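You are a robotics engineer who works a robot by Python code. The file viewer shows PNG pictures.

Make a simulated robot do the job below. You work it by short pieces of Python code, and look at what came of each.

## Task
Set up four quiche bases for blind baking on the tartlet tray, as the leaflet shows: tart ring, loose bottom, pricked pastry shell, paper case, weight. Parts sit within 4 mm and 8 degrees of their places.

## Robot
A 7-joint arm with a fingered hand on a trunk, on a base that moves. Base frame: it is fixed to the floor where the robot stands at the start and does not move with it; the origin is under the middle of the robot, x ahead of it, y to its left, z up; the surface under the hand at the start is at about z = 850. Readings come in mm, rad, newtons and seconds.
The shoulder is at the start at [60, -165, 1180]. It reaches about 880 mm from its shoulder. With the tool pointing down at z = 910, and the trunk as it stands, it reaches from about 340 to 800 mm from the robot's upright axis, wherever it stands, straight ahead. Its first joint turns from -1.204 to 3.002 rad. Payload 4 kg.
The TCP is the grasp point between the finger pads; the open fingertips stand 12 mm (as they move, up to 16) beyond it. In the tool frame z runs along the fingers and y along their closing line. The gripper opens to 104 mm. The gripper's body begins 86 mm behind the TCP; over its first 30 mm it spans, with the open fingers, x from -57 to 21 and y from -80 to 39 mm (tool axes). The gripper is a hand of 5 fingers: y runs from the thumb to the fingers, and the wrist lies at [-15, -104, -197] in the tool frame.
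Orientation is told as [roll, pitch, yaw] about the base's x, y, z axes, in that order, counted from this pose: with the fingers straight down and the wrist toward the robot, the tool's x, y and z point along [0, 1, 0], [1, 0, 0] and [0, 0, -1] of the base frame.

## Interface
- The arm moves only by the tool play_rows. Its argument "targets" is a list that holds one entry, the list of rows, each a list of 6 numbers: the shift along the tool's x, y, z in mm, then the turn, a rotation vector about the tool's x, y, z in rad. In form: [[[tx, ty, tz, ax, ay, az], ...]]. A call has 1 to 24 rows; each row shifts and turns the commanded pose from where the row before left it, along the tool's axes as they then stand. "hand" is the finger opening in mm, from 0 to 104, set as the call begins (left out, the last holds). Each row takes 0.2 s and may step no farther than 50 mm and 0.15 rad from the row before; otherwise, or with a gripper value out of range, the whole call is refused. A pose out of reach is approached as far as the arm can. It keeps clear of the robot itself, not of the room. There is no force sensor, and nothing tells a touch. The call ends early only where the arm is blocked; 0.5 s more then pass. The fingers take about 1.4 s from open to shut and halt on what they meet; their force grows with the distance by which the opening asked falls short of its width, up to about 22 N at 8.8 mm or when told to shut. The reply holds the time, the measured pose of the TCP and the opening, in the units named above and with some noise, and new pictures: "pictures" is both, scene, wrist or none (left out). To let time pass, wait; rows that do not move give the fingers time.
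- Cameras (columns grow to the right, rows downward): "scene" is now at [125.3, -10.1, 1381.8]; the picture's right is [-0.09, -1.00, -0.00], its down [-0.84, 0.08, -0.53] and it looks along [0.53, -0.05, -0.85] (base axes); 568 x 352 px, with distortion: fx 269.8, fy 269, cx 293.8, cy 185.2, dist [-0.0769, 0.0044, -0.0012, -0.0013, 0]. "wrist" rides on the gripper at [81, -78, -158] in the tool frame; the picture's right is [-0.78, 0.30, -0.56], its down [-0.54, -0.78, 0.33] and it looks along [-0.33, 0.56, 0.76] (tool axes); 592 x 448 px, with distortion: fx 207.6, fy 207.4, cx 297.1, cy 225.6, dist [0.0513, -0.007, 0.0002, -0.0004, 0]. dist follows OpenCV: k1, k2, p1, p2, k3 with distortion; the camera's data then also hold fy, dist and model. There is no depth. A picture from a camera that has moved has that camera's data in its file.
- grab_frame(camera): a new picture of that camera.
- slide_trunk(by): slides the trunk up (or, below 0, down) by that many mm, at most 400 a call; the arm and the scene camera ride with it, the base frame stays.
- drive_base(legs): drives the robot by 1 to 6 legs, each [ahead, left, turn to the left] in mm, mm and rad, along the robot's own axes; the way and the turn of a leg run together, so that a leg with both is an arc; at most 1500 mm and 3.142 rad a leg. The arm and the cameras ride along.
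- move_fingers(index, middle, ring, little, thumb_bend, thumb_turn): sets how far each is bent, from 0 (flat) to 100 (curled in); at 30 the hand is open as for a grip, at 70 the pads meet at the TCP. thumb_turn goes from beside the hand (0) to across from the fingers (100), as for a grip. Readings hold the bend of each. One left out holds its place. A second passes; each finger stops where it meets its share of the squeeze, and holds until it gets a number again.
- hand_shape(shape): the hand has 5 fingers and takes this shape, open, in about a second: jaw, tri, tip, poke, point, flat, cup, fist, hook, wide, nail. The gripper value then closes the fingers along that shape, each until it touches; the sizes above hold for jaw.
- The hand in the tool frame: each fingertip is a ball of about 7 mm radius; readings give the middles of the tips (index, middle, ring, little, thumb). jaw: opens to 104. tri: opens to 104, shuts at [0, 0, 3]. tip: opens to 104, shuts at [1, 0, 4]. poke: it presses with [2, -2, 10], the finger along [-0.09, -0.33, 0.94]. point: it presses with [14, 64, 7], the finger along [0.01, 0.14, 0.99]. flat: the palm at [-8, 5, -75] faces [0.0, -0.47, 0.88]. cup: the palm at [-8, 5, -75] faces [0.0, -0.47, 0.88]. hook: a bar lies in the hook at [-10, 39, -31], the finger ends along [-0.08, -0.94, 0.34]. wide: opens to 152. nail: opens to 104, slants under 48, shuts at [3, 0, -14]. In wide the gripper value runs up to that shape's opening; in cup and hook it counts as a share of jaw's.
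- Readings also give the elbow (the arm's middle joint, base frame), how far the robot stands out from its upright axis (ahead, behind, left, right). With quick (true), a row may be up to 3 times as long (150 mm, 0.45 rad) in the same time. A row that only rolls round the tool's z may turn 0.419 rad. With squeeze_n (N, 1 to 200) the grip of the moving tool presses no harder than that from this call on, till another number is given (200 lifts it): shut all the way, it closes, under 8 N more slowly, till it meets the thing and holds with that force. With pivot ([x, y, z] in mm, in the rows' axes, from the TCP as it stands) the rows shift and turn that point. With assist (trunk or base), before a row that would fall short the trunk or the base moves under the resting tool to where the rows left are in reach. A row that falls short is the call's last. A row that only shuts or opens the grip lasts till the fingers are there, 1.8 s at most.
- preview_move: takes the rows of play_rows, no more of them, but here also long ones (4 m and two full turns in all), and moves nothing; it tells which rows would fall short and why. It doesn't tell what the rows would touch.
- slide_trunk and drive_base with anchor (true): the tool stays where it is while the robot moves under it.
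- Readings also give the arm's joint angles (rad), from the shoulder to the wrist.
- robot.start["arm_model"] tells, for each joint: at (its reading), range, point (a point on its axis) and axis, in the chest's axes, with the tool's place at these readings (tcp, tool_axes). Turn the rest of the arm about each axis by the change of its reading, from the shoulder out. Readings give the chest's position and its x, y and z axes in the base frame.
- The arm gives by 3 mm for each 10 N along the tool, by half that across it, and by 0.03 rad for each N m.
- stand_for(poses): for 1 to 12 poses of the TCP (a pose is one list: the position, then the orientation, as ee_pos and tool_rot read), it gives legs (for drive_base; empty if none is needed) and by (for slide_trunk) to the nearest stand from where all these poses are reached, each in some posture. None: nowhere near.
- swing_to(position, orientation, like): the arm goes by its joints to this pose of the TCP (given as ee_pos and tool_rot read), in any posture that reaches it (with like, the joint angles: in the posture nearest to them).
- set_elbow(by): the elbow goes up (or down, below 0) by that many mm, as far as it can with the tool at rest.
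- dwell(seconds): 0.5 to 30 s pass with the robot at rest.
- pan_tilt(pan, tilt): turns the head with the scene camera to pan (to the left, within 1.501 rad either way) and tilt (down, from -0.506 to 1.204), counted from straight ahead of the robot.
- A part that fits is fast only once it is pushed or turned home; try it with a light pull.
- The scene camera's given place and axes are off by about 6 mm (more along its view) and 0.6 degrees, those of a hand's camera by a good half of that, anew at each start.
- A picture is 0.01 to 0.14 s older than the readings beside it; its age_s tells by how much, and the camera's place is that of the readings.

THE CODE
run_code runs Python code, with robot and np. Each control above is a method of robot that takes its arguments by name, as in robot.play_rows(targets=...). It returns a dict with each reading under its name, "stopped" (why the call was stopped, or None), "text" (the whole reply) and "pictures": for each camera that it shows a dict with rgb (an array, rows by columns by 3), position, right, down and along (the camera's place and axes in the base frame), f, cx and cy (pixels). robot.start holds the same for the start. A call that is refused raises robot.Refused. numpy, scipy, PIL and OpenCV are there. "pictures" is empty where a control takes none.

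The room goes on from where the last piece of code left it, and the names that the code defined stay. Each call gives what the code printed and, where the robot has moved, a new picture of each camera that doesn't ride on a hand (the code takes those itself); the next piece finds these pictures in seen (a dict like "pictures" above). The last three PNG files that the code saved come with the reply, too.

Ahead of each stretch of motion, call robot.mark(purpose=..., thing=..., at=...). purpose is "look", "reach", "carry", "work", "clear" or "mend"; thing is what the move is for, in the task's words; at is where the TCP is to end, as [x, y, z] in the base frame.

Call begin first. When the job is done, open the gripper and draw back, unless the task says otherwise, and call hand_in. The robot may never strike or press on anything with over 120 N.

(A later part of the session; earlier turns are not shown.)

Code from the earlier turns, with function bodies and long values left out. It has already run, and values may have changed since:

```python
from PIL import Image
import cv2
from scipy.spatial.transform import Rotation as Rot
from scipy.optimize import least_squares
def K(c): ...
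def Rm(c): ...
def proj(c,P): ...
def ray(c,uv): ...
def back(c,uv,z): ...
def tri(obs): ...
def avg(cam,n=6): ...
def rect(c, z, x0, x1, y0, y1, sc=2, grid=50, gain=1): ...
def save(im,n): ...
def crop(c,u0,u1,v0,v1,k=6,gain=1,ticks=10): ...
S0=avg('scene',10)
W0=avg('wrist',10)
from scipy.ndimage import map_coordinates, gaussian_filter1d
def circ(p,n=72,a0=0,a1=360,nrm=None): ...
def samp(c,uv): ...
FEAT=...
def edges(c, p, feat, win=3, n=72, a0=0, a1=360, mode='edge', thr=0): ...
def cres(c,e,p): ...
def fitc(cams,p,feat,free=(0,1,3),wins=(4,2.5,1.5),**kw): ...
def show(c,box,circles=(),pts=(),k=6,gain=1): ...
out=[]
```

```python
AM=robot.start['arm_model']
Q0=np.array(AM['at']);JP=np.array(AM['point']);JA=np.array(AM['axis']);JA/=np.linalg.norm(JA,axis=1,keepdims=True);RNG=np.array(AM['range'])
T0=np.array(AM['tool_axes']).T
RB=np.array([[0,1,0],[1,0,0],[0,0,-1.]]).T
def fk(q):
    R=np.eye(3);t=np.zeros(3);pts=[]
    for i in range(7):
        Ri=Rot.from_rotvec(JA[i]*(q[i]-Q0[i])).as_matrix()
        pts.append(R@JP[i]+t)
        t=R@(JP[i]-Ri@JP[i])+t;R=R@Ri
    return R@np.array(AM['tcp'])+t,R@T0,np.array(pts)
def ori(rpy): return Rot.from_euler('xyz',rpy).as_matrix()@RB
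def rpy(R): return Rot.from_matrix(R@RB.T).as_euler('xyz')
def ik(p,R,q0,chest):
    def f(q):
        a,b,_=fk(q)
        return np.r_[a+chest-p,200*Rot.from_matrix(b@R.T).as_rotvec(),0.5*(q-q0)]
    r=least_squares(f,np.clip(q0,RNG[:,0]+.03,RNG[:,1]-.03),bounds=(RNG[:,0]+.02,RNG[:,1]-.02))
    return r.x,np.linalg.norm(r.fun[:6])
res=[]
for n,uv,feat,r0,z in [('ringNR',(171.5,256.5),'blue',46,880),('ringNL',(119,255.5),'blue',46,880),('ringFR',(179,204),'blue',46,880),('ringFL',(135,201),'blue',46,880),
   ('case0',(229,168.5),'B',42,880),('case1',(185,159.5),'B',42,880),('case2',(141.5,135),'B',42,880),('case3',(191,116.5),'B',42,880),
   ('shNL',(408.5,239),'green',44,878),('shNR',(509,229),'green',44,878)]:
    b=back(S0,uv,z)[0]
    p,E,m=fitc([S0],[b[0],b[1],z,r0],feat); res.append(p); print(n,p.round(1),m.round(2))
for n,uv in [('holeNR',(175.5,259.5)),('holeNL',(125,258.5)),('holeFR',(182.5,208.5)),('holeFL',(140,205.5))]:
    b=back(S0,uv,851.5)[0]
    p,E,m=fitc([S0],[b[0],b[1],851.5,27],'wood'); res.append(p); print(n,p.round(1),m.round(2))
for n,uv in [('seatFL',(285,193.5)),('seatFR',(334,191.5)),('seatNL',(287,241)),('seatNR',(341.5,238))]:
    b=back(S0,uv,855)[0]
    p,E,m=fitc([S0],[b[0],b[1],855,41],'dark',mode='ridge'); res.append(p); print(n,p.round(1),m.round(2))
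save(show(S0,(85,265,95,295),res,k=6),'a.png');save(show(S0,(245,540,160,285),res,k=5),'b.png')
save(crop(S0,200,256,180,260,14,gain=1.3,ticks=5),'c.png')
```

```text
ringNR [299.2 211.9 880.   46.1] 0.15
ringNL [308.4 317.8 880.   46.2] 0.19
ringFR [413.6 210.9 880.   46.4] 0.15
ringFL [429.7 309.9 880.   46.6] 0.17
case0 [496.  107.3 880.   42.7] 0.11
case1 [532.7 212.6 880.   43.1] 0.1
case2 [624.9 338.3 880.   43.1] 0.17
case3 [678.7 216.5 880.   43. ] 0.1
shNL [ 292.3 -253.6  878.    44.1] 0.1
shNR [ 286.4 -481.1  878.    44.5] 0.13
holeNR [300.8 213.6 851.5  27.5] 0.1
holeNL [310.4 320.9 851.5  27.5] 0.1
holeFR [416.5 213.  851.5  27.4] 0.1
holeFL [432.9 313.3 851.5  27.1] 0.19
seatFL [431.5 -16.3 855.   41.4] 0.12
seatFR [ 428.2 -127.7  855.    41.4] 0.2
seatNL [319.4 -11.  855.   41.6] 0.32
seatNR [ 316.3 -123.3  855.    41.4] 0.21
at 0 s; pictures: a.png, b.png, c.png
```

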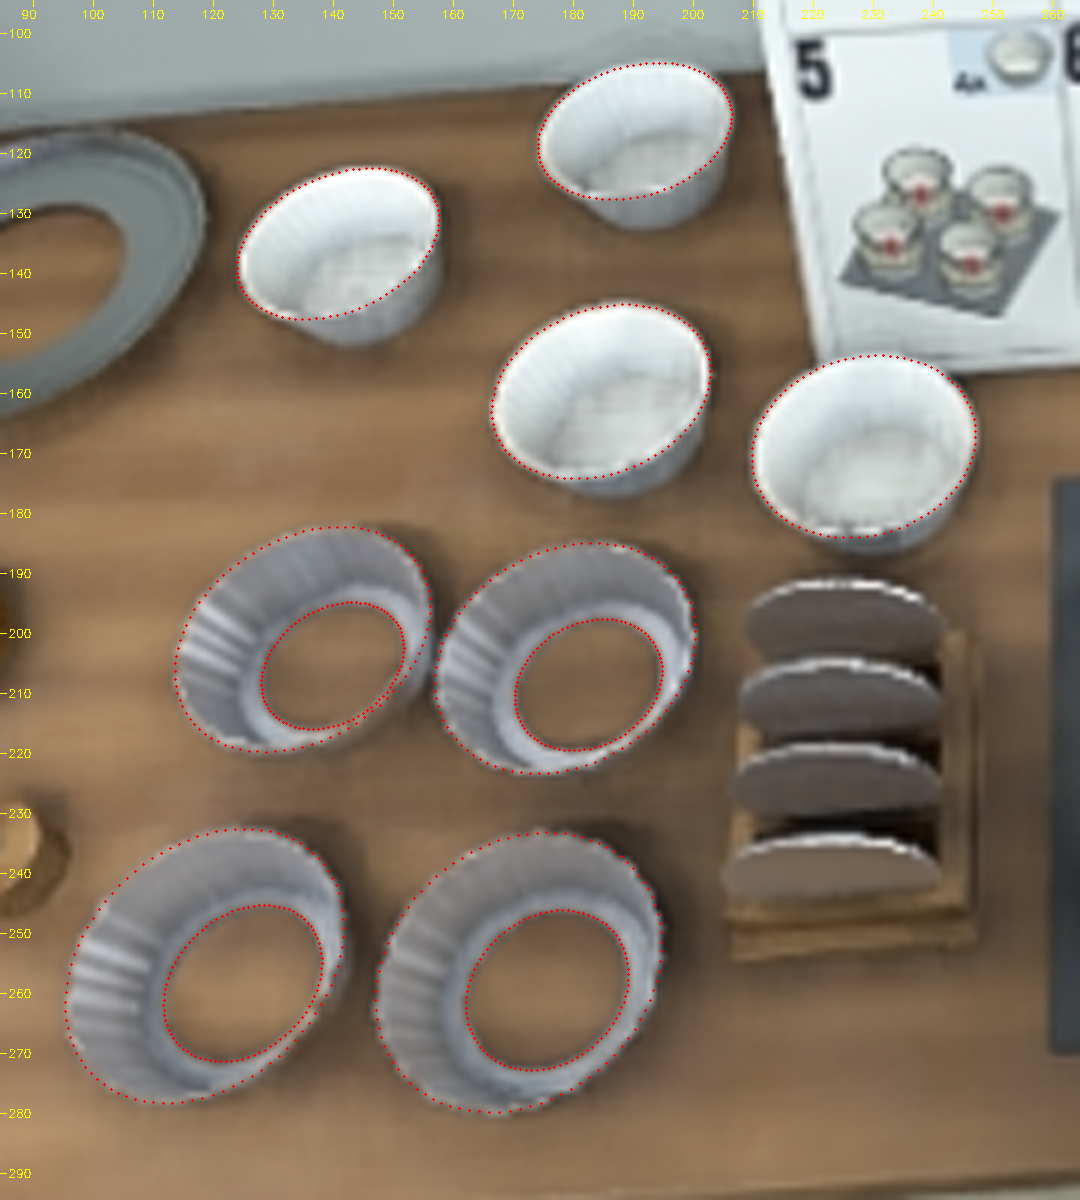

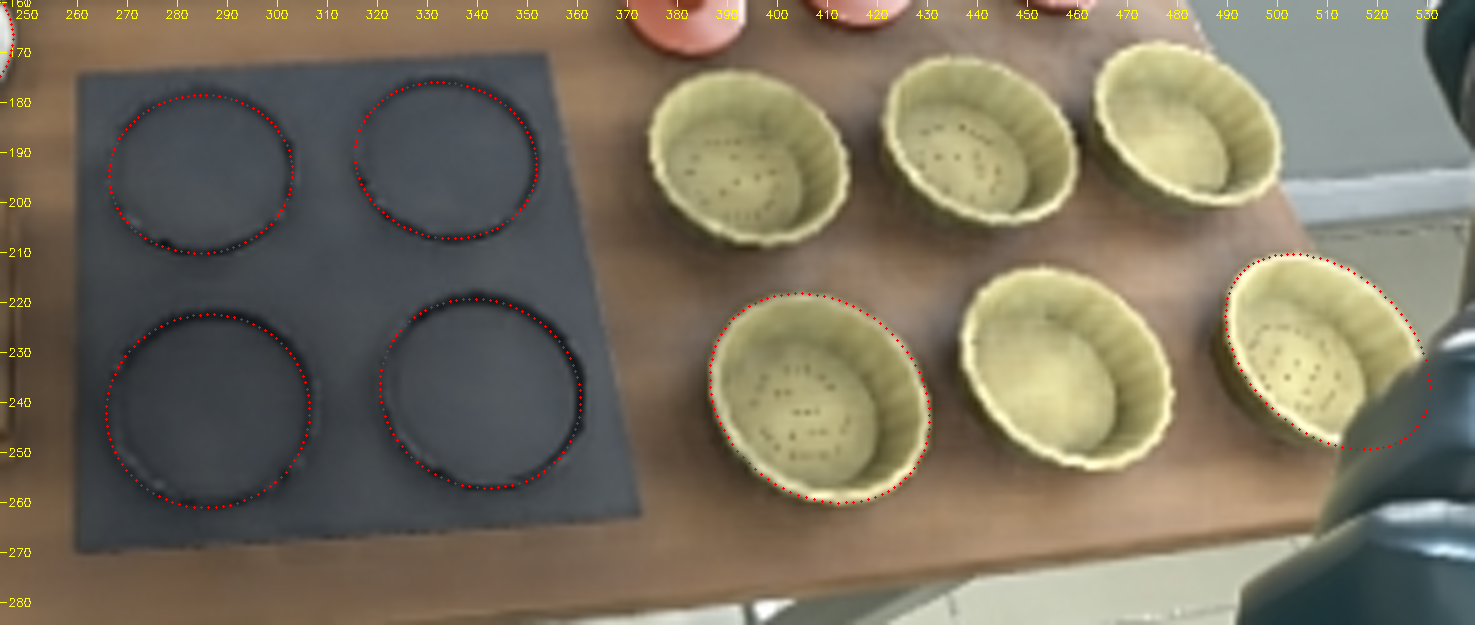

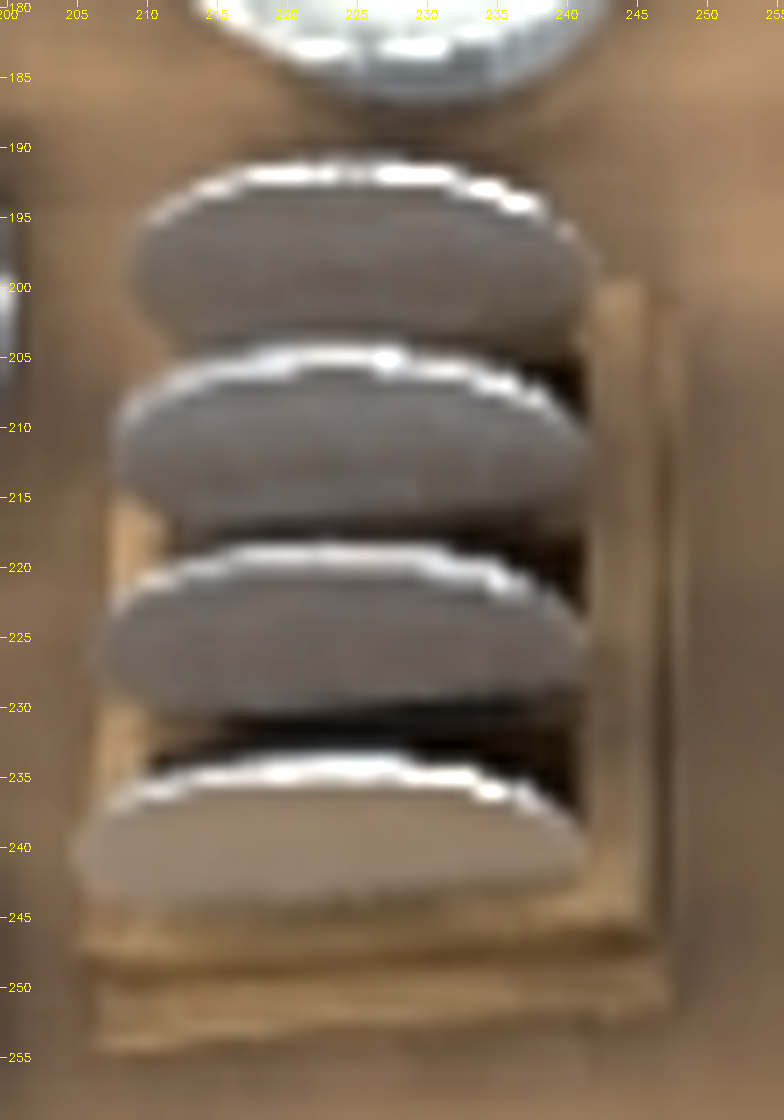

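```python
d=np.radians
tests={'ringNR':[301,214,870,0,0,d(45)],'ringNL':[310,321,870,0,0,d(45)],'ringFR':[416,213,870,0,0,d(40)],'ringFL':[433,313,870,0,0,d(45)],
'seatNL':[319,-11,872,0,0,d(45)],'seatNR':[316,-123,872,0,0,d(45)],'seatFR':[428,-128,872,0,0,d(45)],'seatNL0':[319,-11,872,0,0,0],'seatNR0':[316,-123,872,0,0,0],'seatNR-45':[316,-123,872,0,0,d(-45)],'seatNL-45':[319,-11,872,0,0,d(-45)],
'disc0':[325,108,910,0,0,0],'disc3':[415,108,910,0,0,0],'layNR':[325,-123,900,0,d(48),0],'layFL':[440,-16,900,0,d(48),0],'layFL45':[440,-16,900,0,d(48),d(45)],
'shNL':[293,-254,870,0,0,d(-45)],'shNR':[287,-483,870,0,0,d(-45)],'shFM':[405,-368,870,0,0,d(-45)],'case2':[625,338,875,0,0,d(45)],'case3':[679,216,875,0,0,d(40)],'case0':[496,107,875,0,0,d(80)],'w3':[645,-458,880,0,0,d(-25)],'w0':[497,-253,880,0,0,d(-45)]}
for k,v in tests.items():
    r=robot.stand_for(poses=[v]); print(k,{a:b for a,b in r.items() if a in('legs','by')} if r else r)
print(r)
ks=list(tests)
for grp in [['ringNR','ringNL','ringFL','seatNL','seatNR','disc0','layNR','layFL','shNL','shNR','w3'],['ringNL','seatNL','seatNR','disc0','layNR','layFL','shNL','shNR','w3','case2','case3'],['seatNL','seatNR','case2','case3','case0']]:
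    print(robot.stand_for(poses=[tests[k] for k in grp])['text'])
```

```text
ringNR {'legs': [], 'by': 0.0}
ringNL {'legs': [], 'by': 0.0}
ringFR {'legs': [], 'by': 0.0}
ringFL {'legs': [], 'by': 0.0}
seatNL {'legs': [], 'by': 100.0}
seatNR {'legs': [], 'by': 100.0}
seatFR {'legs': [], 'by': 0.0}
seatNL0 {'legs': [], 'by': 100.0}
seatNR0 {'legs': [], 'by': 100.0}
seatNR-45 {'legs': [], 'by': 100.0}
seatNL-45 {'legs': [], 'by': 0.0}
disc0 {'legs': [], 'by': 0.0}
disc3 {'legs': [], 'by': 0.0}
layNR {'legs': [], 'by': 0.0}
layFL {'legs': [], 'by': 0.0}
layFL45 {'legs': [], 'by': 0.0}
shNL {'legs': [], 'by': 100.0}
shNR {'legs': [], 'by': 0.0}
shFM {'legs': [], 'by': 0.0}
case2 {'legs': [[150.0, 75.0, 0.0]], 'by': 0.0}
case3 {'legs': [[150.0, 0.0, 0.0]], 'by': 0.0}
case0 {'legs': [], 'by': 0.0}
w3 {'legs': [[75.0, 0.0, 0.0]], 'by': 0.0}
w0 {'legs': [], 'by': 0.0}
{'stopped': None, 'text': 'legs: []\nby: 0.0', 'legs': [], 'by': 0.0, 'pictures': {}}
legs: []
by: 100.0
legs: [[150.0, 75.0, 0.0], [0.0, 0.0, 0.262]]
by: 200.0
legs: [[75.0, 225.0, 0.0]]
by: 100.0
at 0 s; pictures: scene
```

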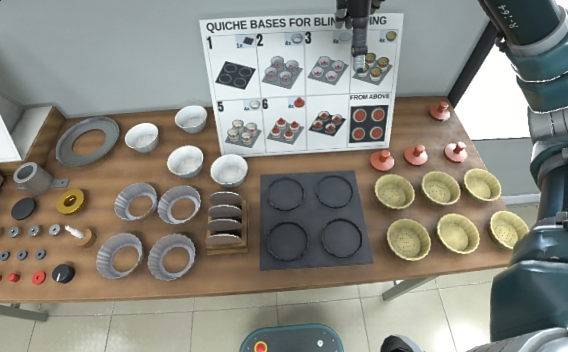

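```python
from scipy.spatial.transform import Slerp
VIEWS={}
def state(r):
    global LAST
    LAST=r
    print('t',r['time_s'],'pos',np.round(r['ee_pos'],1),'rpy',np.degrees(r['tool_rot']).round(1),'gap',r['finger_gap'],'q',np.round(r['joint angles'],2),'elbow',np.round(r['elbow']),'stopped',r['stopped'])
def snap(name,n=4,cams=('scene','wrist')):
    v={}
    for cam in cams:
        rs=[robot.grab_frame(camera=cam) for i in range(n)]
        ps=[r['pictures'][cam] for r in rs]
        c=dict(ps[-1]); c['rgb']=np.mean([p['rgb'].astype(float) for p in ps],0).round().astype(np.uint8)
        for k in ['position','right','down','along']: c[k]=np.mean([p[k] for p in ps],0)
        c['cam']=cam; v[cam]=c
        v['raw_'+cam]=[{k:x for k,x in r.items() if k!='pictures'} for r in rs]
    VIEWS[name]=v
    return v
S0['cam']='scene';W0['cam']='wrist'
VIEWS['start']={'scene':S0,'wrist':W0}
print(robot.grab_frame(camera='wrist')['text'])
robot.mark(purpose='reach',thing='tart ring',at=[416,213,873])
r=robot.slide_trunk(by=100,anchor=True); state(r)
r=robot.hand_shape(shape='tri'); state(r); print(r['text'])
v=snap('up',8)
save(crop(v['wrist'],150,450,130,400,4,gain=1.8),'a.png')
save(crop(v['scene'],280,430,0,150,7,gain=1.3),'b.png')
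```

```text
taken
t 2.1 pos [ 506.6 -126.3 1161.6] rpy [0.1 0.2 0.1] gap 103.8 q [ 1.25  0.83 -0.91  2.15 -2.15  1.77 -2.09] elbow [ 290. -405. 1218.] stopped None
t 3.0 pos [ 506.7 -126.7 1161. ] rpy [0.1 0.1 0.1] gap 102.2 q [ 1.25  0.83 -0.91  2.15 -2.15  1.77 -2.09] elbow [ 292. -406. 1215.] stopped None
time_s: 3.0
ee_pos: [506.7, -126.7, 1161.0]
tool_rot: [0.002, 0.002, 0.002]
finger_gap: 102.2
shape: tri
bend: [31.0, 30.0, 92.0, 92.0, 30.0, 97.0]
fingertips: [[8.8, 58.6, 2.3], [-8.7, 58.8, 3.6], [-25.1, -6.6, -51.0], [-36.9, -8.9, -54.8], [0.3, -59.5, 2.1]]
joint angles: [1.251, 0.829, -0.913, 2.15, -2.15, 1.768, -2.093]
elbow: [292.1, -406.4, 1215.2]
trunk travel left (down, up): [-775.0, 135.0]
robot x, y, heading: [-4.3, 2.6, 0.0]
stands out: [583.0, 240.0, 240.0, 484.0]
chest position: [2.3, -3.6, 1279.5]
chest axes: [[1.0, 0.0, -0.0024], [0.0, 1.0, 0.0026], [0.0024, -0.0026, 1.0]]
head pan, tilt: [-0.091, 1.011]
at 3 s; pictures: scene, a.png, b.png
```

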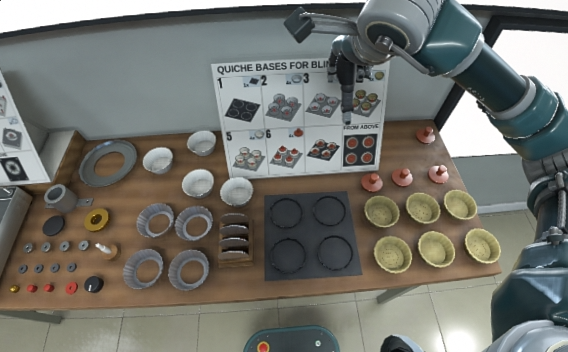

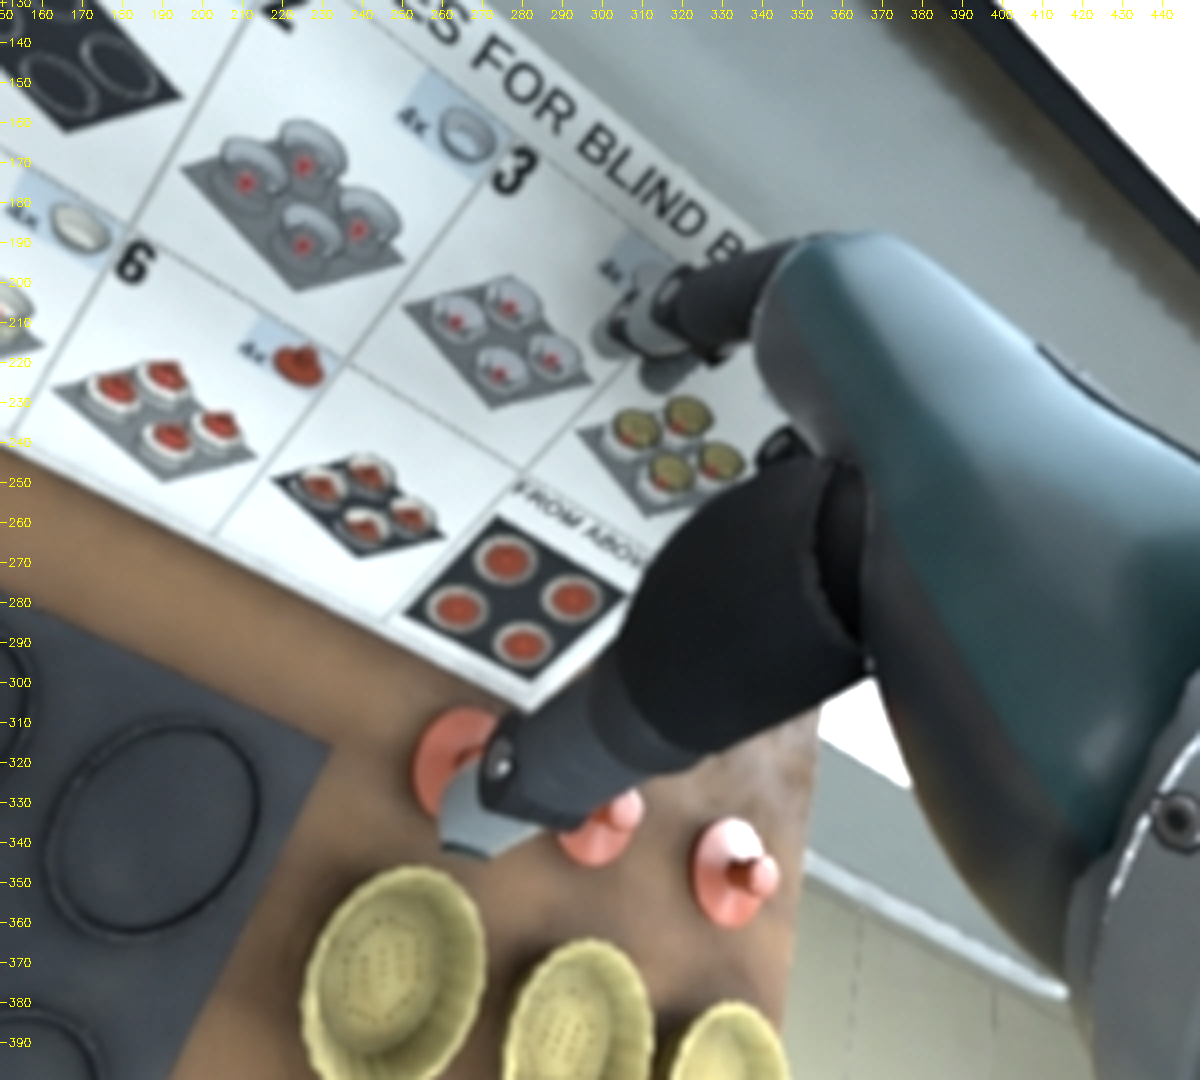

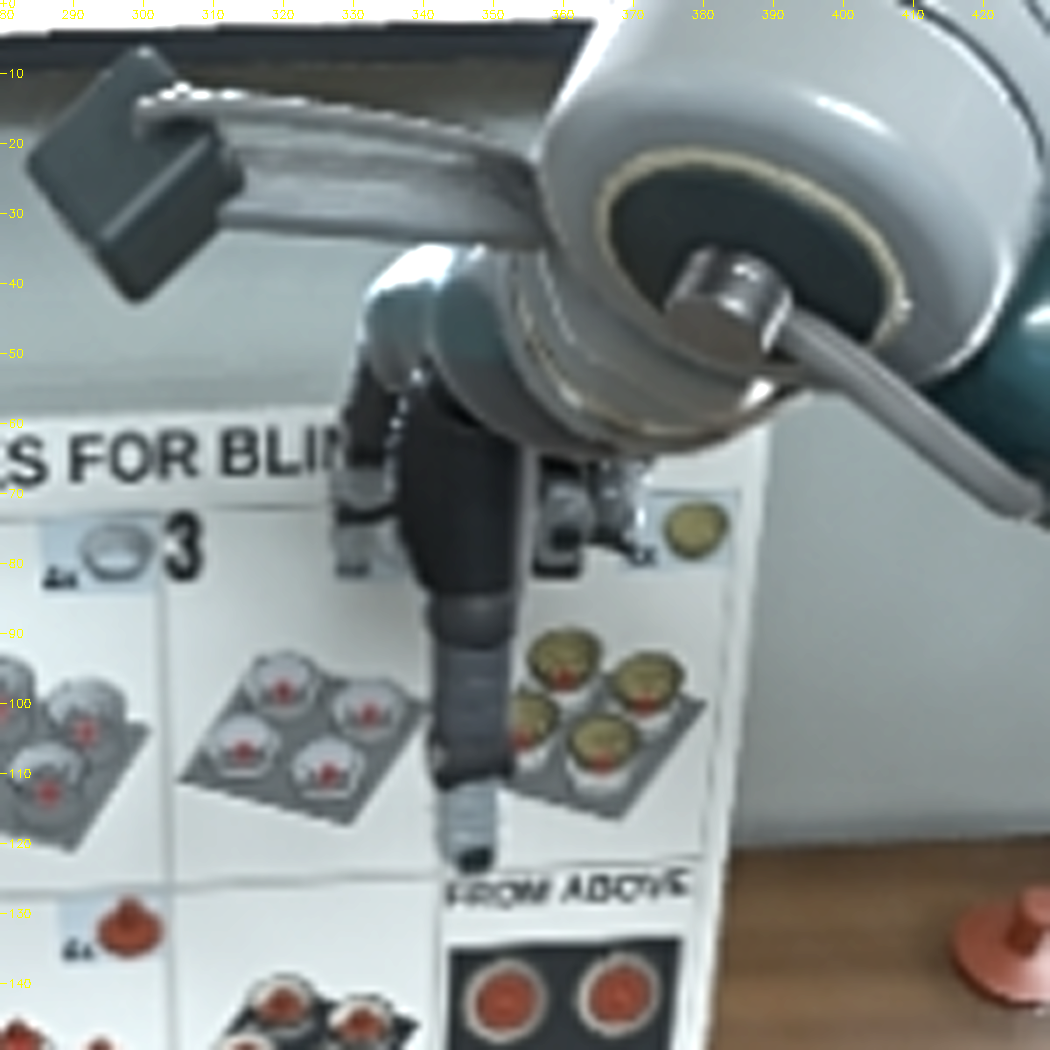

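```python
CMD=[np.array([506.6,-126.9,1161.4]),ori([0.002,0.002,0.002])]
def pose(p,yaw=0,pitch=0,roll=0): return (np.array(p,float),ori(np.radians([roll,pitch,yaw])))
def plan(wps,vmax=44,wmax=0.135,blend=30,acc=16,vend=None,start=None):
    """rows through way points (pos,R), corners rounded, eased at both ends"""
    W=[tuple(start or CMD)]+list(wps)
    P=[];Rs=[]
    for (a,Ra),(b,Rb) in zip(W[:-1],W[1:]):
        rv=Rot.from_matrix(Ra.T@Rb).as_rotvec()
        L=max(np.linalg.norm(b-a),np.linalg.norm(rv)*vmax/wmax,1); n=int(np.ceil(L))
        for t in np.arange(n)/n:
            P.append(a+(b-a)*t);Rs.append(Ra@Rot.from_rotvec(rv*t).as_matrix())
    P.append(W[-1][0]);Rs.append(W[-1][1])
    P=np.array(P);Rref=Rs[len(Rs)//2];V=Rot.from_matrix(Rref.T@np.array(Rs)).as_rotvec()
    X=np.c_[P,V*vmax/wmax]
    if blend and len(W)>2:
        k=int(min(blend,len(X)//2-1))
        if k>0:
            Xp=np.r_[2*X[0]-X[k:0:-1],X,2*X[-1]-X[-2:-k-2:-1]]
            ker=np.hanning(2*k+1);ker/=ker.sum()
            X=np.stack([np.convolve(Xp[:,j],ker,'valid') for j in range(6)],1)
    dd=np.diff(X,axis=0);ds=np.maximum(np.linalg.norm(dd[:,:3],axis=1),np.linalg.norm(dd[:,3:],axis=1))+1e-9
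    s=np.r_[0,np.cumsum(ds)];L=s[-1]
    aend=vend or acc
    for n in range(1,200):
        i=np.arange(n);st=np.minimum(np.minimum(acc*(i+1),aend*(n-i)),vmax)
        if st.sum()>=L:break
    ss=np.cumsum(st)/st.sum()*L
    Y=np.stack([np.interp(ss,s,X[:,j]) for j in range(6)],1)
    ps=[(y[:3],Rref@Rot.from_rotvec(y[3:]*wmax/vmax).as_matrix()) for y in Y]; ps[-1]=(W[-1][0],W[-1][1])
    return ps
def torows(ps,start=None):
    p,R=start or CMD;rows=[]
    for q,Q in ps:
        rows.append([float(x) for x in np.r_[R.T@(q-p),Rot.from_matrix(R.T@Q).as_rotvec()]]);p,R=q,Q
    return rows
def prev(ps):
    r=robot.preview_move(targets=[torows(ps[:24])]);print(len(ps),r['text'])
def run(ps,**kw):
    global CMD
    while ps:
        ch,ps=ps[:24],ps[24:]
        r=robot.play_rows(targets=[torows(ch)],**kw)
        e=np.array(r['ee_pos'])-ch[-1][0]; er=np.degrees(Rot.from_matrix(ori(r['tool_rot'])@ch[-1][1].T).as_rotvec())
        state(r);print('   err',e.round(1),er.round(2))
        if r['stopped'] or np.linalg.norm(e)>8:
            CMD=[np.array(r['ee_pos']),ori(r['tool_rot'])];print(r['text']);raise RuntimeError('stopped')
        CMD=[ch[-1][0].copy(),ch[-1][1].copy()]
    return r
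def go(wps,hand=None,squeeze_n=None,**kw):
    k={}
    if hand is not None:k['hand']=hand
    if squeeze_n is not None:k['squeeze_n']=squeeze_n
    return run(plan(wps,**kw),**k)
def grip(hand,squeeze_n=None,n=1):
    k={} if squeeze_n is None else {'squeeze_n':squeeze_n}
    r=run([tuple(CMD)]*n,hand=hand,**k);print('   tips',r['fingertips'],'bend',r['bend']);return r
RINGS={'NR':(301,214),'NL':(310,321),'FR':(416.5,213),'FL':(433,313)}
OB=[(496,107,43),(533,213,43),(625,338,43),(362,420,22),(285,445,22),(450,465,35)]+[(x,105,45) for x in (325,355,385,415)]
def clear(c,yaw,obs,gap=104):
    R=ori([0,0,np.radians(yaw)]);h=gap/2+7
    t=np.array([[8.8,h,0],[-8.8,h,0],[0,-h,0]])@R.T
    return min(np.hypot(*(np.array(c[:2])+x[:2]-o[:2]))-o[2]-8 for x in t for o in np.array(obs,float))
for n,c in RINGS.items():
    obs=OB+[(*v,47) for k,v in RINGS.items() if k!=n]
    print(n,[(y,round(clear(c,y,obs))) for y in range(10,80,10)])
ps=plan([pose([420,120,1060],35),pose([416.5,213,985],40)])
prev(ps)
```

```text
NR [(10, 1), (20, 3), (30, 9), (40, 14), (50, 5), (60, -2), (70, -6)]
NL [(10, 9), (20, 13), (30, 19), (40, 23), (50, 13), (60, 5), (70, -2)]
FR [(10, 3), (20, 8), (30, 14), (40, 5), (50, -4), (60, -10), (70, -13)]
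FL [(10, 12), (20, 18), (30, 24), (40, 13), (50, 4), (60, -4), (70, -10)]
11 every row is in reach
fingertips at the last pose, as now bent (base frame): [[455.0, 258.0, 982.0], [467.0, 245.0, 981.0], [426.0, 190.0, 1036.0], [433.0, 180.0, 1040.0], [371.0, 176.0, 983.0]]
at 3 s; pictures: scene
```

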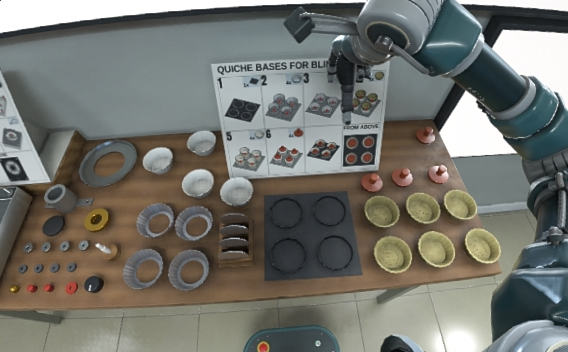

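```python
robot.mark(purpose='reach',thing='tart ring',at=[433,313,872])
go([pose([455,70,1040],16)])
v=snap('way1',6)
save(crop(v['wrist'],0,592,0,448,2,gain=1.5,ticks=50),'a.png')
go([pose([433,313,945],32)])
v=snap('preFL',6)
save(crop(v['wrist'],0,592,0,448,2,gain=1.5,ticks=50),'b.png')
save(crop(v['scene'],0,568,0,352,2,ticks=50),'c.png')
```

```text
t 5.7 pos [ 453.1   71.6 1039.3] rpy [-0.3 -0.2 15.9] gap 102.2 q [ 1.11  0.39 -1.26  2.13 -2.52  1.7  -1.94] elbow [ 351. -278. 1144.] stopped None
   err [-1.9  1.6 -0.7] [-0.28 -0.26 -0.13]
t 8.4 pos [434.6 314.6 943.9] rpy [ 0.  -0.1 31.7] gap 102.2 q [ 1.18 -0.22 -1.63  1.44 -2.55  1.29 -1.93] elbow [ 361.  -74. 1154.] stopped None
   err [ 1.6  1.6 -1.1] [ 0.06 -0.1  -0.32]
at 8 s; pictures: scene, a.png, b.png, c.png
```

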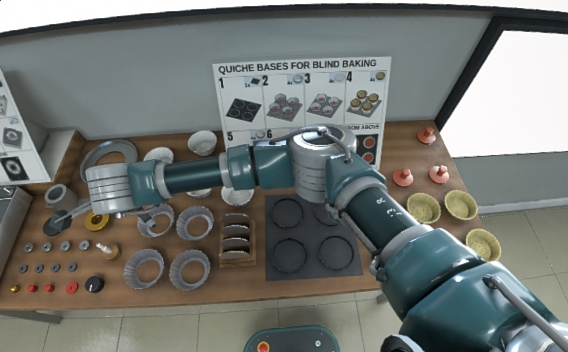

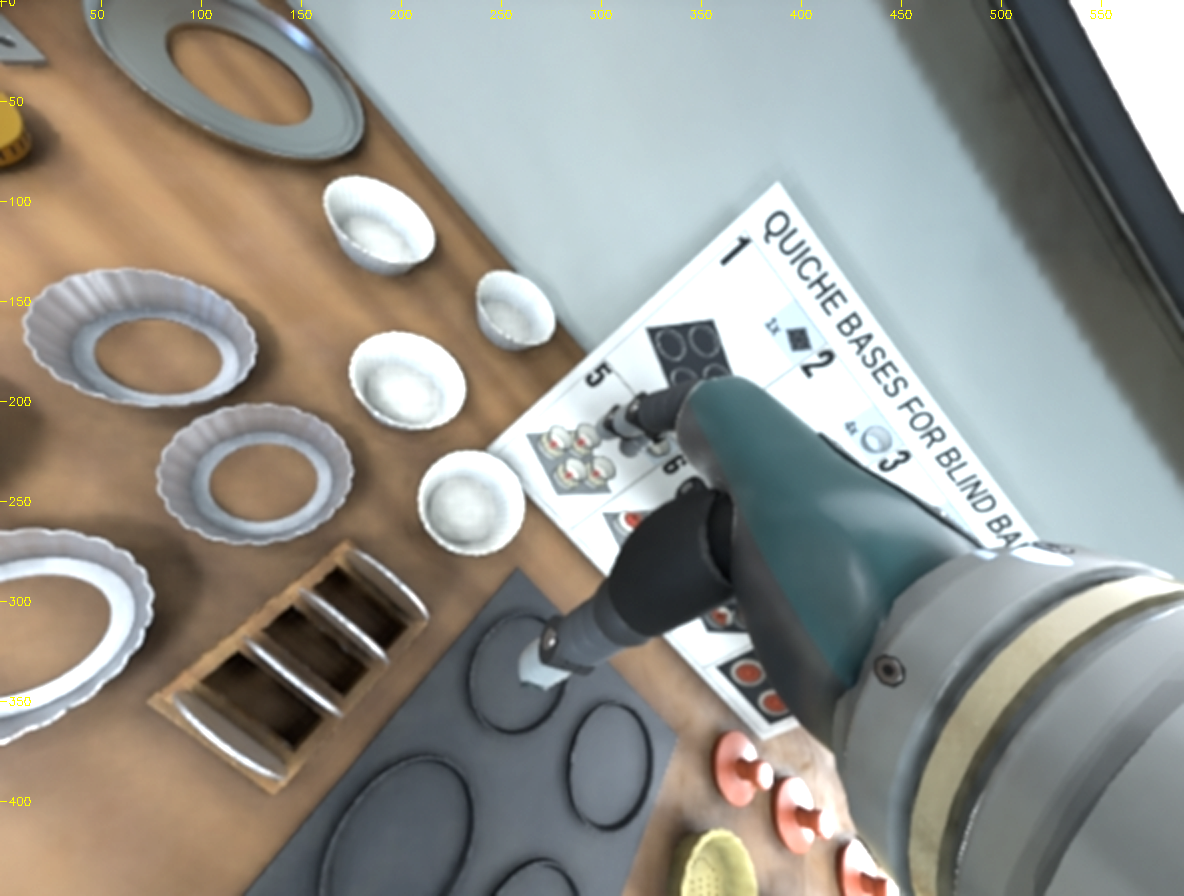

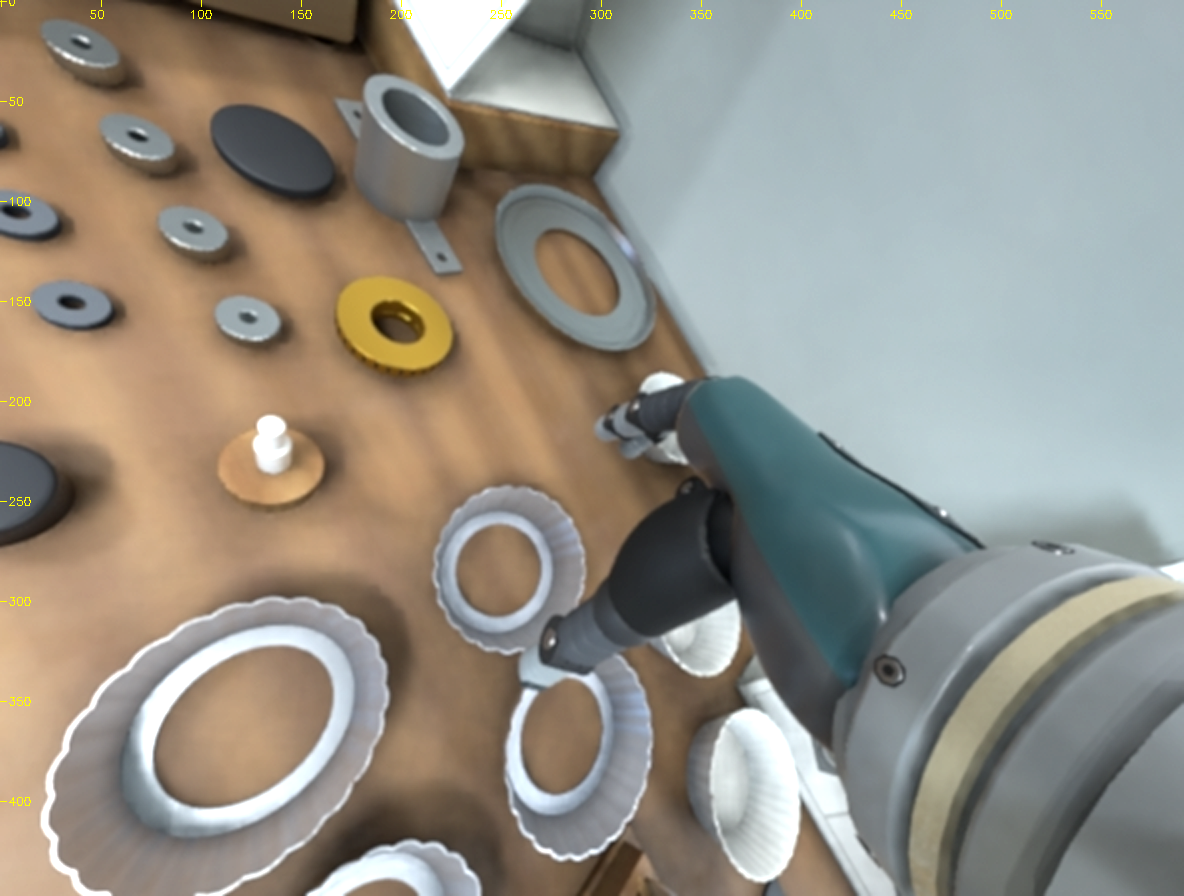

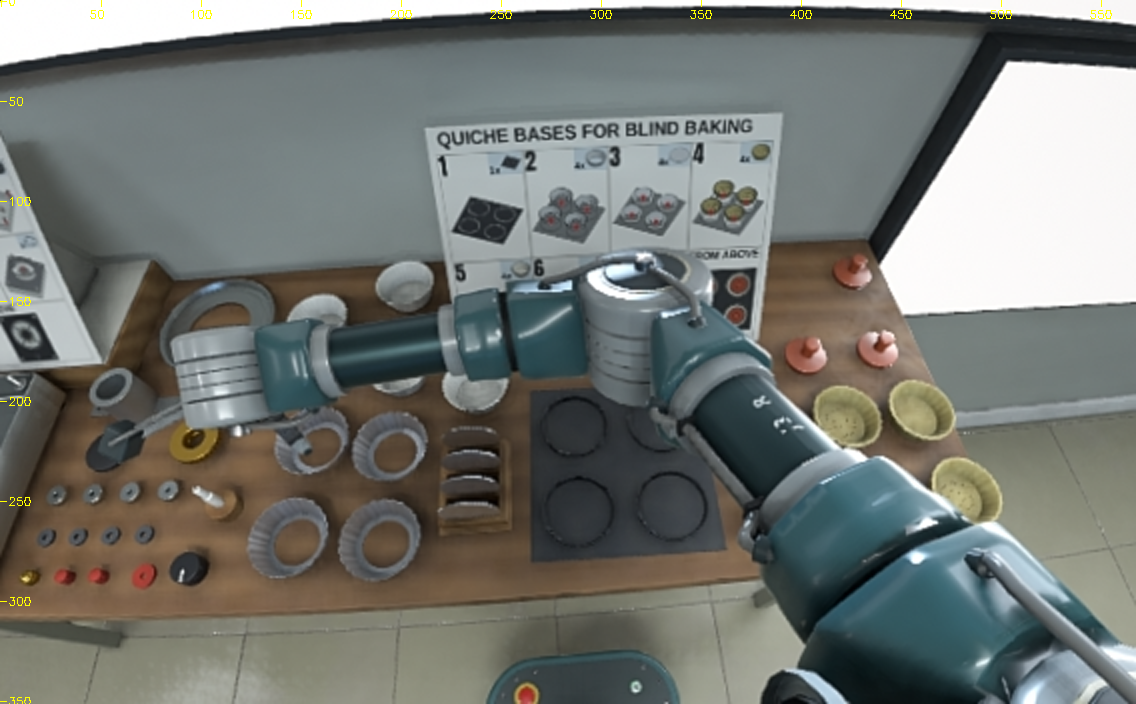

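```python
def corr(c,dl):
    R=Rm(c); U,_,Vt=np.linalg.svd(R);R=U@Vt
    R2=Rot.from_rotvec(np.radians(dl[3:])).as_matrix().T@R
    o=dict(c);o['position']=c['position']+R.T@dl[:3];o['right'],o['down'],o['along']=R2
    return o
CAL={'scene':np.zeros(6),'wrist':np.zeros(6)}
def cc(c): return corr(c,CAL[c['cam']])
C={'hNR':[300.8,213.6,851.5,27.5],'hNL':[310.4,320.9,851.5,27.5],'hFR':[416.5,213,851.5,27.5],'hFL':[432.9,313.3,851.5,27.5],
'rNR':[300.8,213.6,875,46.7],'rNL':[310.4,320.9,875,46.7],'rFR':[416.5,213,875,46.7],'rFL':[432.9,313.3,875,46.7],
'c0':[496,107.3,880,42.7],'c1':[532.7,212.6,880,43],'c2':[624.9,338.3,880,43],'c3':[678.7,216.5,880,43],
'pFL':[406,-258.5,875,44.4],'pFM':[404.9,-368.6,875,44.4],'pFR':[404,-473.8,875,44.4],'pNL':[293.3,-255,875,44.4],'pNR':[287.4,-484,875,44.4],
'sFL':[431.5,-16.3,855,41.4],'sFR':[428.2,-127.7,855,41.4],'sNL':[319.4,-11,855,41.4],'sNR':[316.3,-123.3,855,41.4]}
C={k:np.array(v,float) for k,v in C.items()}
FT={'h':('wood','edge'),'r':('blue','edge'),'c':('B','edge'),'p':('green','edge'),'s':('dark','ridge')}
USE={('start','scene'):list(C),('up','scene'):list(C),('start','wrist'):['c0','pFL','pFM','pFR','sFL','sFR','sNL'],
('way1','wrist'):['hFL','hFR','rFL','rFR','c0','c1','c2','c3','sFR','sNL','hNR','rNR'],('preFL','wrist'):['hFL','hNL','hFR','rFL','rNL','rFR','c0']}
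OBS={}
def collect(keys,wins=(7,4,2.5,1.5)):
    for key in keys:
        c=cc(VIEWS[key[0]][key[1]])
        for n in USE[key]:
            f,m=FT[n[0]]
            p,E,md=fitc([c],C[n],f,wins=wins if key[1]=='wrist' else (2.5,1.5),mode=m)
            OBS[(key,n)]=E[0]
            if key[1]=='wrist':print(key,n,(p-C[n]).round(1),len(E[0]),md.round(2))
collect(USE)
for i,key in enumerate([('way1','wrist'),('preFL','wrist')]):
    save(show(VIEWS[key[0]][key[1]],(0,420,60,448),[],[OBS[(key,n)] for n in USE[key]],k=3,gain=1.3),'ab'[i]+'.png')
```

```text
('start', 'wrist') c0 [-2.2 -4.3  0.  -0.5] 72 0.15
('start', 'wrist') pFL [-0.  -0.2  0.  -0. ] 72 0.18
('start', 'wrist') pFM [ 0.  -0.1  0.   0.2] 72 0.2
('start', 'wrist') pFR [-0.1 -0.1  0.   0.4] 71 0.21
('start', 'wrist') sFL [ 1.2 -3.5  0.  -2.1] 72 0.1
('start', 'wrist') sFR [ 1.2 -3.   0.  -1.9] 70 0.09
('start', 'wrist') sNL [ 2.2 -5.3  0.  -2.5] 57 0.14
('way1', 'wrist') hFL [-4.4 -4.6  0.  -0.3] 72 0.1
('way1', 'wrist') hFR [-3.7 -2.7  0.  -0.3] 72 0.1
('way1', 'wrist') rFL [-4.1 -4.3  0.  -0.9] 72 0.2
('way1', 'wrist') rFR [-3.5 -2.5  0.  -0.6] 72 0.22
('way1', 'wrist') c0 [-4.7 -1.5  0.  -0.3] 72 0.1
('way1', 'wrist') c1 [-5.8 -3.   0.  -0.5] 72 0.1
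('way1', 'wrist') c2 [-8.4 -5.1  0.  -0.5] 71 0.1
('way1', 'wrist') c3 [-8.8 -3.2  0.  -0.3] 71 0.11
('way1', 'wrist') sFR [-2.3  1.   0.   0. ] 66 0.21
('way1', 'wrist') sNL [-1.3 -0.5  0.   0.2] 46 0.21
('way1', 'wrist') hNR [-1.5 -2.5  0.  -0.3] 40 0.05
('way1', 'wrist') rNR [-2.1 -1.9  0.  -0.7] 35 0.26
('preFL', 'wrist') hFL [-6.8  0.8  0.  -0.4] 72 0.01
('preFL', 'wrist') hNL [-4.1  1.   0.  -0.3] 72 0.09
('preFL', 'wrist') hFR [-5.9  2.5  0.  -0.5] 72 0.1
('preFL', 'wrist') rFL [-6.3  0.7  0.  -0.8] 63 0.21
('preFL', 'wrist') rNL [-3.9  1.   0.  -1.4] 61 0.25
('preFL', 'wrist') rFR [-5.4  2.2  0.  -0.6] 65 0.3
('preFL', 'wrist') c0 [-6.5  2.6  0.  -0.5] 72 0.2
at 8 s; pictures: a.png, b.png
```

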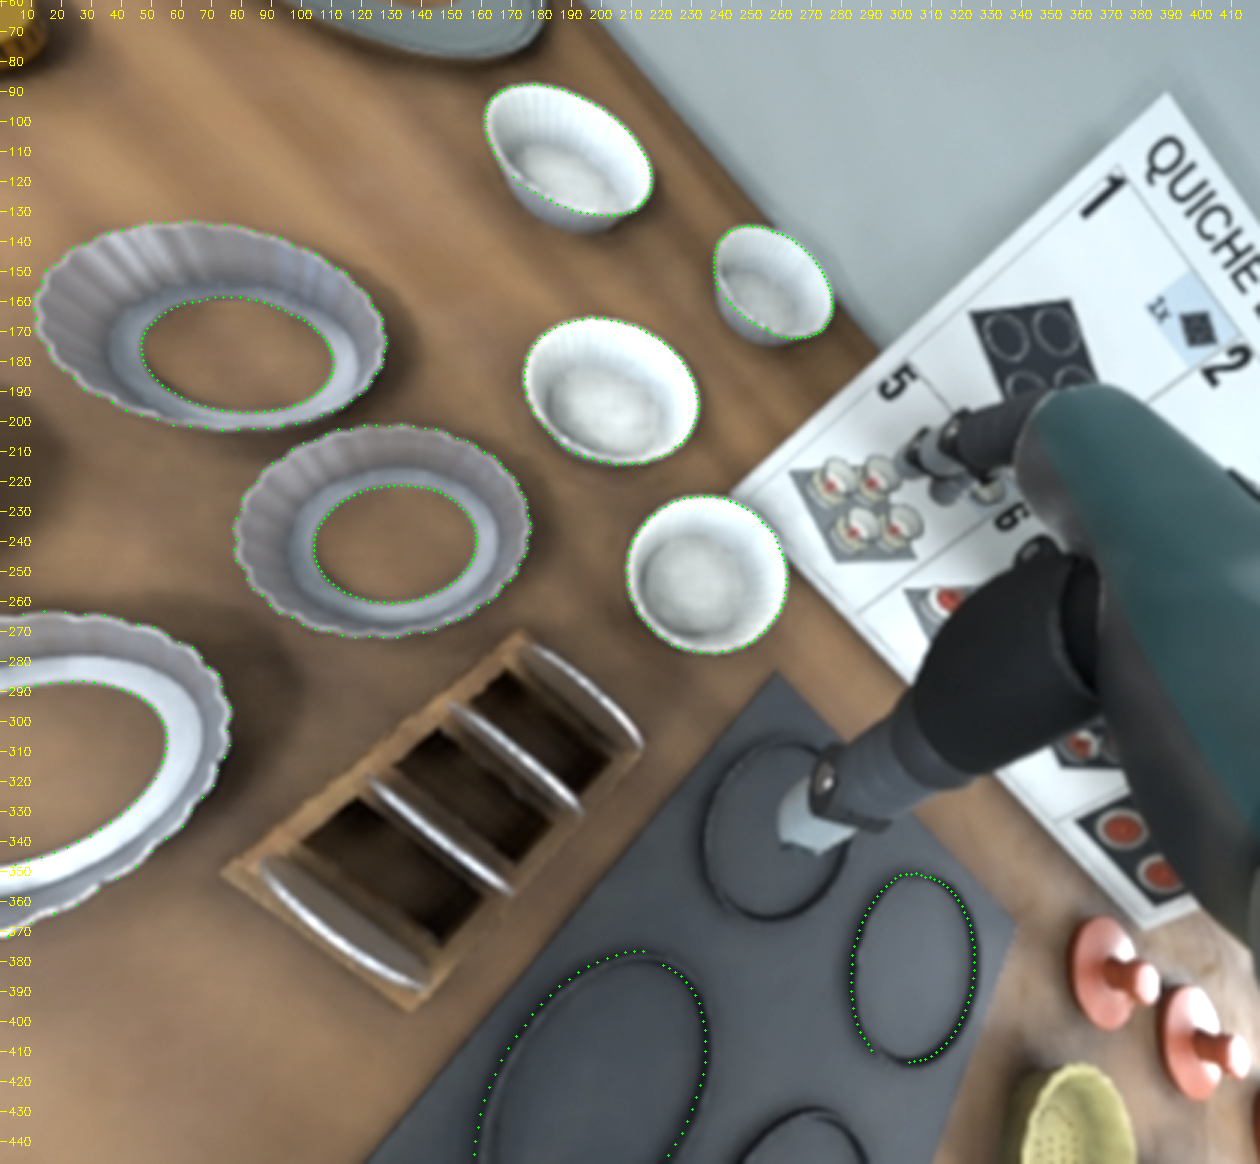

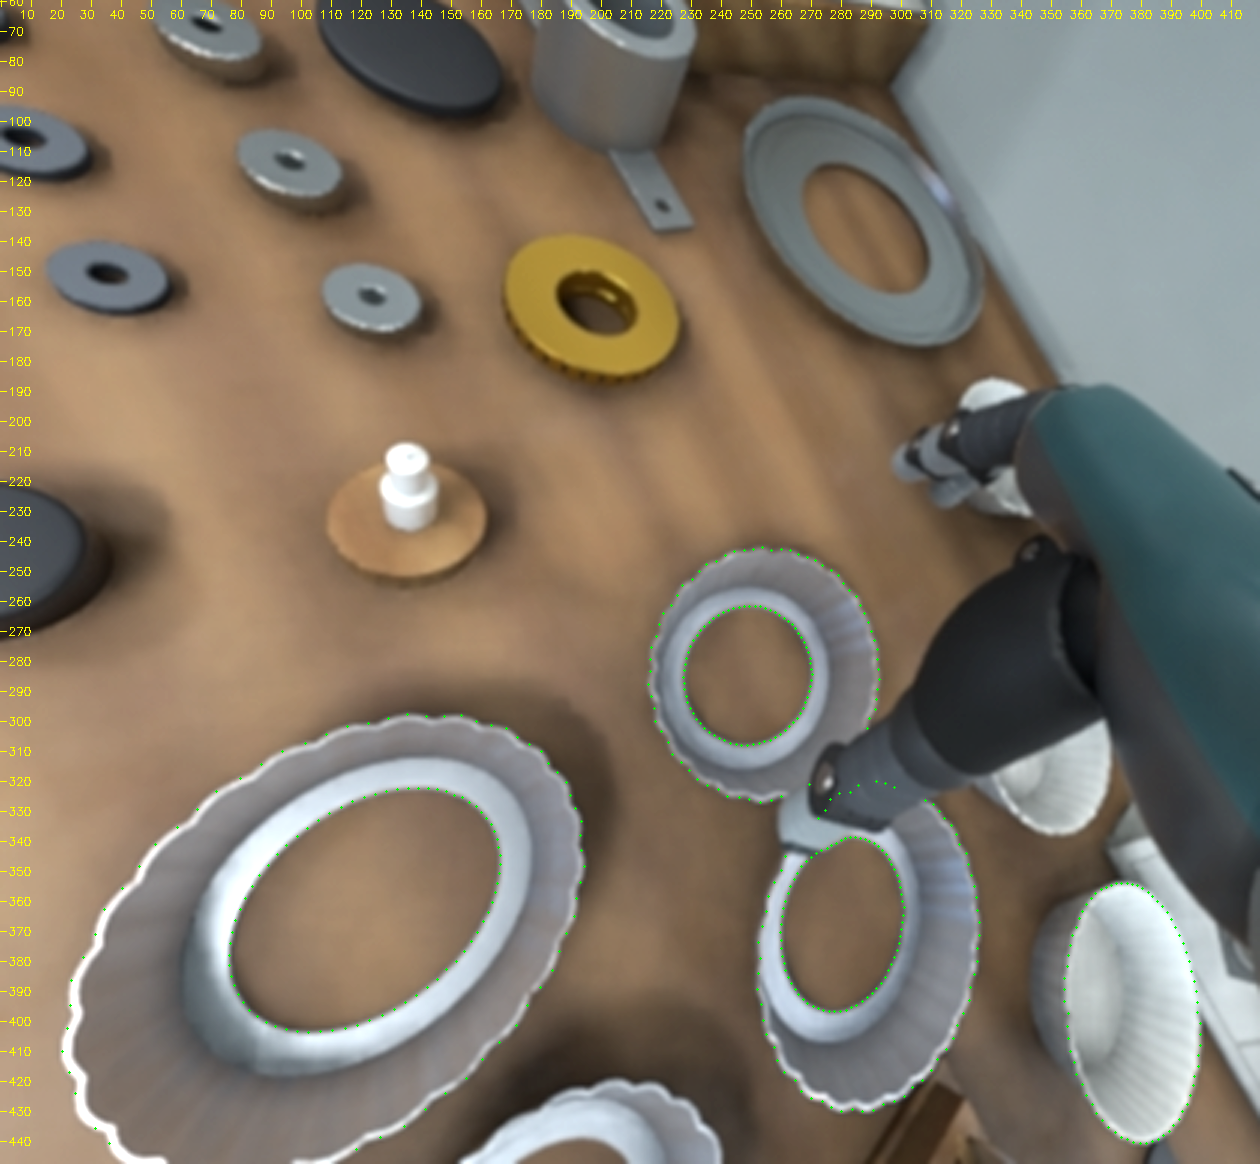

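```python
PTS={}
def bundle(verbose=True):
    keys=sorted({k for k,n in OBS}); names=sorted({n for k,n in OBS}); cls=sorted({n[0] for n in names})
    grp=lambda n: 'r'+n[1:] if n[0]=='h' else n
    gs=sorted({grp(n) for n in names})
    def unpack(x):
        i=12;cal={'scene':x[:6],'wrist':x[6:12]}
        vp={k:x[i+6*j:i+6*j+6] for j,k in enumerate(keys)};i+=6*len(keys)
        xy={g:x[i+2*j:i+2*j+2] for j,g in enumerate(gs)};i+=2*len(gs)
        zr={c:x[i+3*j:i+3*j+3] for j,c in enumerate(cls)}
        return cal,vp,xy,zr
    x0=np.r_[CAL['scene'],CAL['wrist'],np.zeros(6*len(keys)),np.concatenate([C[g][:2] for g in gs]),np.concatenate([[*C[[n for n in names if n[0]==c][0]][2:],0] for c in cls])]
    def f(x,detail=False):
        cal,vp,xy,zr=unpack(x);out=[cal['scene']/np.r_[4,4,6,.4,.4,.4],cal['wrist']/np.r_[2.5,2.5,3.5,.25,.25,.25]];det={}
        cams={k:corr(VIEWS[k[0]][k[1]],cal[k[1]]+vp[k]) for k in keys}
        for k in keys: out.append(vp[k]/np.r_[.4,.4,.4,.06,.06,.06])
        for c in cls: out.append([zr[c][2]/.7])
        for (k,n),e in OBS.items():
            z,r,b=zr[n[0]]
            rs=cres(cams[k],e,[*xy[grp(n)],z,r+(b if k[1]=='scene' else 0)]); det[(k,n)]=rs
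            rs=np.sign(rs)*np.sqrt(np.log1p((rs/.5)**2))*.5
            out.append(rs/(.25*np.sqrt(72/6))*(.3 if n[0]=='s' else 1))
        return det if detail else np.concatenate(out)
    r=least_squares(f,x0,x_scale='jac');cal,vp,xy,zr=unpack(r.x)
    sd=np.sqrt(np.diag(np.linalg.inv(r.jac.T@r.jac)));sc,sv,sxy,szr=unpack(sd)
    CAL.update(cal)
    for n in names:C[n]=np.r_[xy[grp(n)],zr[n[0]][:2]]
    print('cost',r.cost)
    for k in cal:print(k,cal[k].round(2),'+-',sc[k].round(2))
    for k in keys:print(k,vp[k].round(2),np.median(abs(np.concatenate([v for (kk,n),v in f(r.x,True).items() if kk==k]))).round(2))
    for g in gs:print(g,xy[g].round(1),sxy[g].round(1))
    for c in cls:print(c,zr[c].round(1),szr[c].round(1))
bundle()
```

```text
cost 125.2884759104946
scene [ 3.08  0.07  0.82 -0.55 -0.12 -0.3 ] +- [1.71 2.03 2.57 0.11 0.12 0.14]
wrist [ 0.74  1.49 -0.65  0.   -0.43 -0.05] +- [1.98 1.87 2.74 0.13 0.09 0.12]
('preFL', 'wrist') [ 0.08  0.11  0.12 -0.01  0.04  0.03] 0.21
('start', 'scene') [-0.03  0.05  0.06 -0.01 -0.01 -0.01] 0.14
('start', 'wrist') [ 0.06  0.13 -0.2  -0.01 -0.04 -0.02] 0.22
('up', 'scene') [ 0.06 -0.05 -0.06  0.    0.   -0.  ] 0.13
('way1', 'wrist') [-0.11 -0.21  0.08  0.02 -0.02 -0.01] 0.16
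c0 [490.3 106.2] [2.3 2.1]
c1 [525.8 211.3] [2.5 2.2]
c2 [616.  336.6] [2.8 2.5]
c3 [669.8 215.4] [2.9 2.5]
pFL [ 402.8 -259.7] [2.3 2.1]
pFM [ 402.1 -370.1] [2.4 2.3]
pFR [ 401.6 -475.3] [2.5 2.6]
pNL [ 290.4 -258.3] [2.1 1.9]
pNR [ 286.4 -488. ] [2.4 2.4]
rFL [426.4 312.4] [2.3 2.1]
rFR [410.8 212. ] [2.2 2. ]
rNL [304.  320.1] [2.  1.9]
rNR [295.2 212.7] [2.  1.8]
sFL [428.9 -17.8] [2.3 2.1]
sFR [ 426.  -130.3] [2.3 2.1]
sNL [315.8 -13.4] [2.1 1.9]
sNR [ 313.6 -126.8] [2.2 2.1]
c [876.1  42.8   0. ] [3.  0.1 0.1]
h [ 8.463e+02  2.770e+01 -2.000e-01] [3.  0.1 0.1]
p [ 8.703e+02  4.490e+01 -3.000e-01] [3.3 0.2 0.2]
r [8.707e+02 4.660e+01 2.000e-01] [3.  0.2 0.1]
s [8.47e+02 4.07e+01 6.00e-01] [3.4 0.3 0.4]
at 8 s; pictures: none, as the robot has not moved
```

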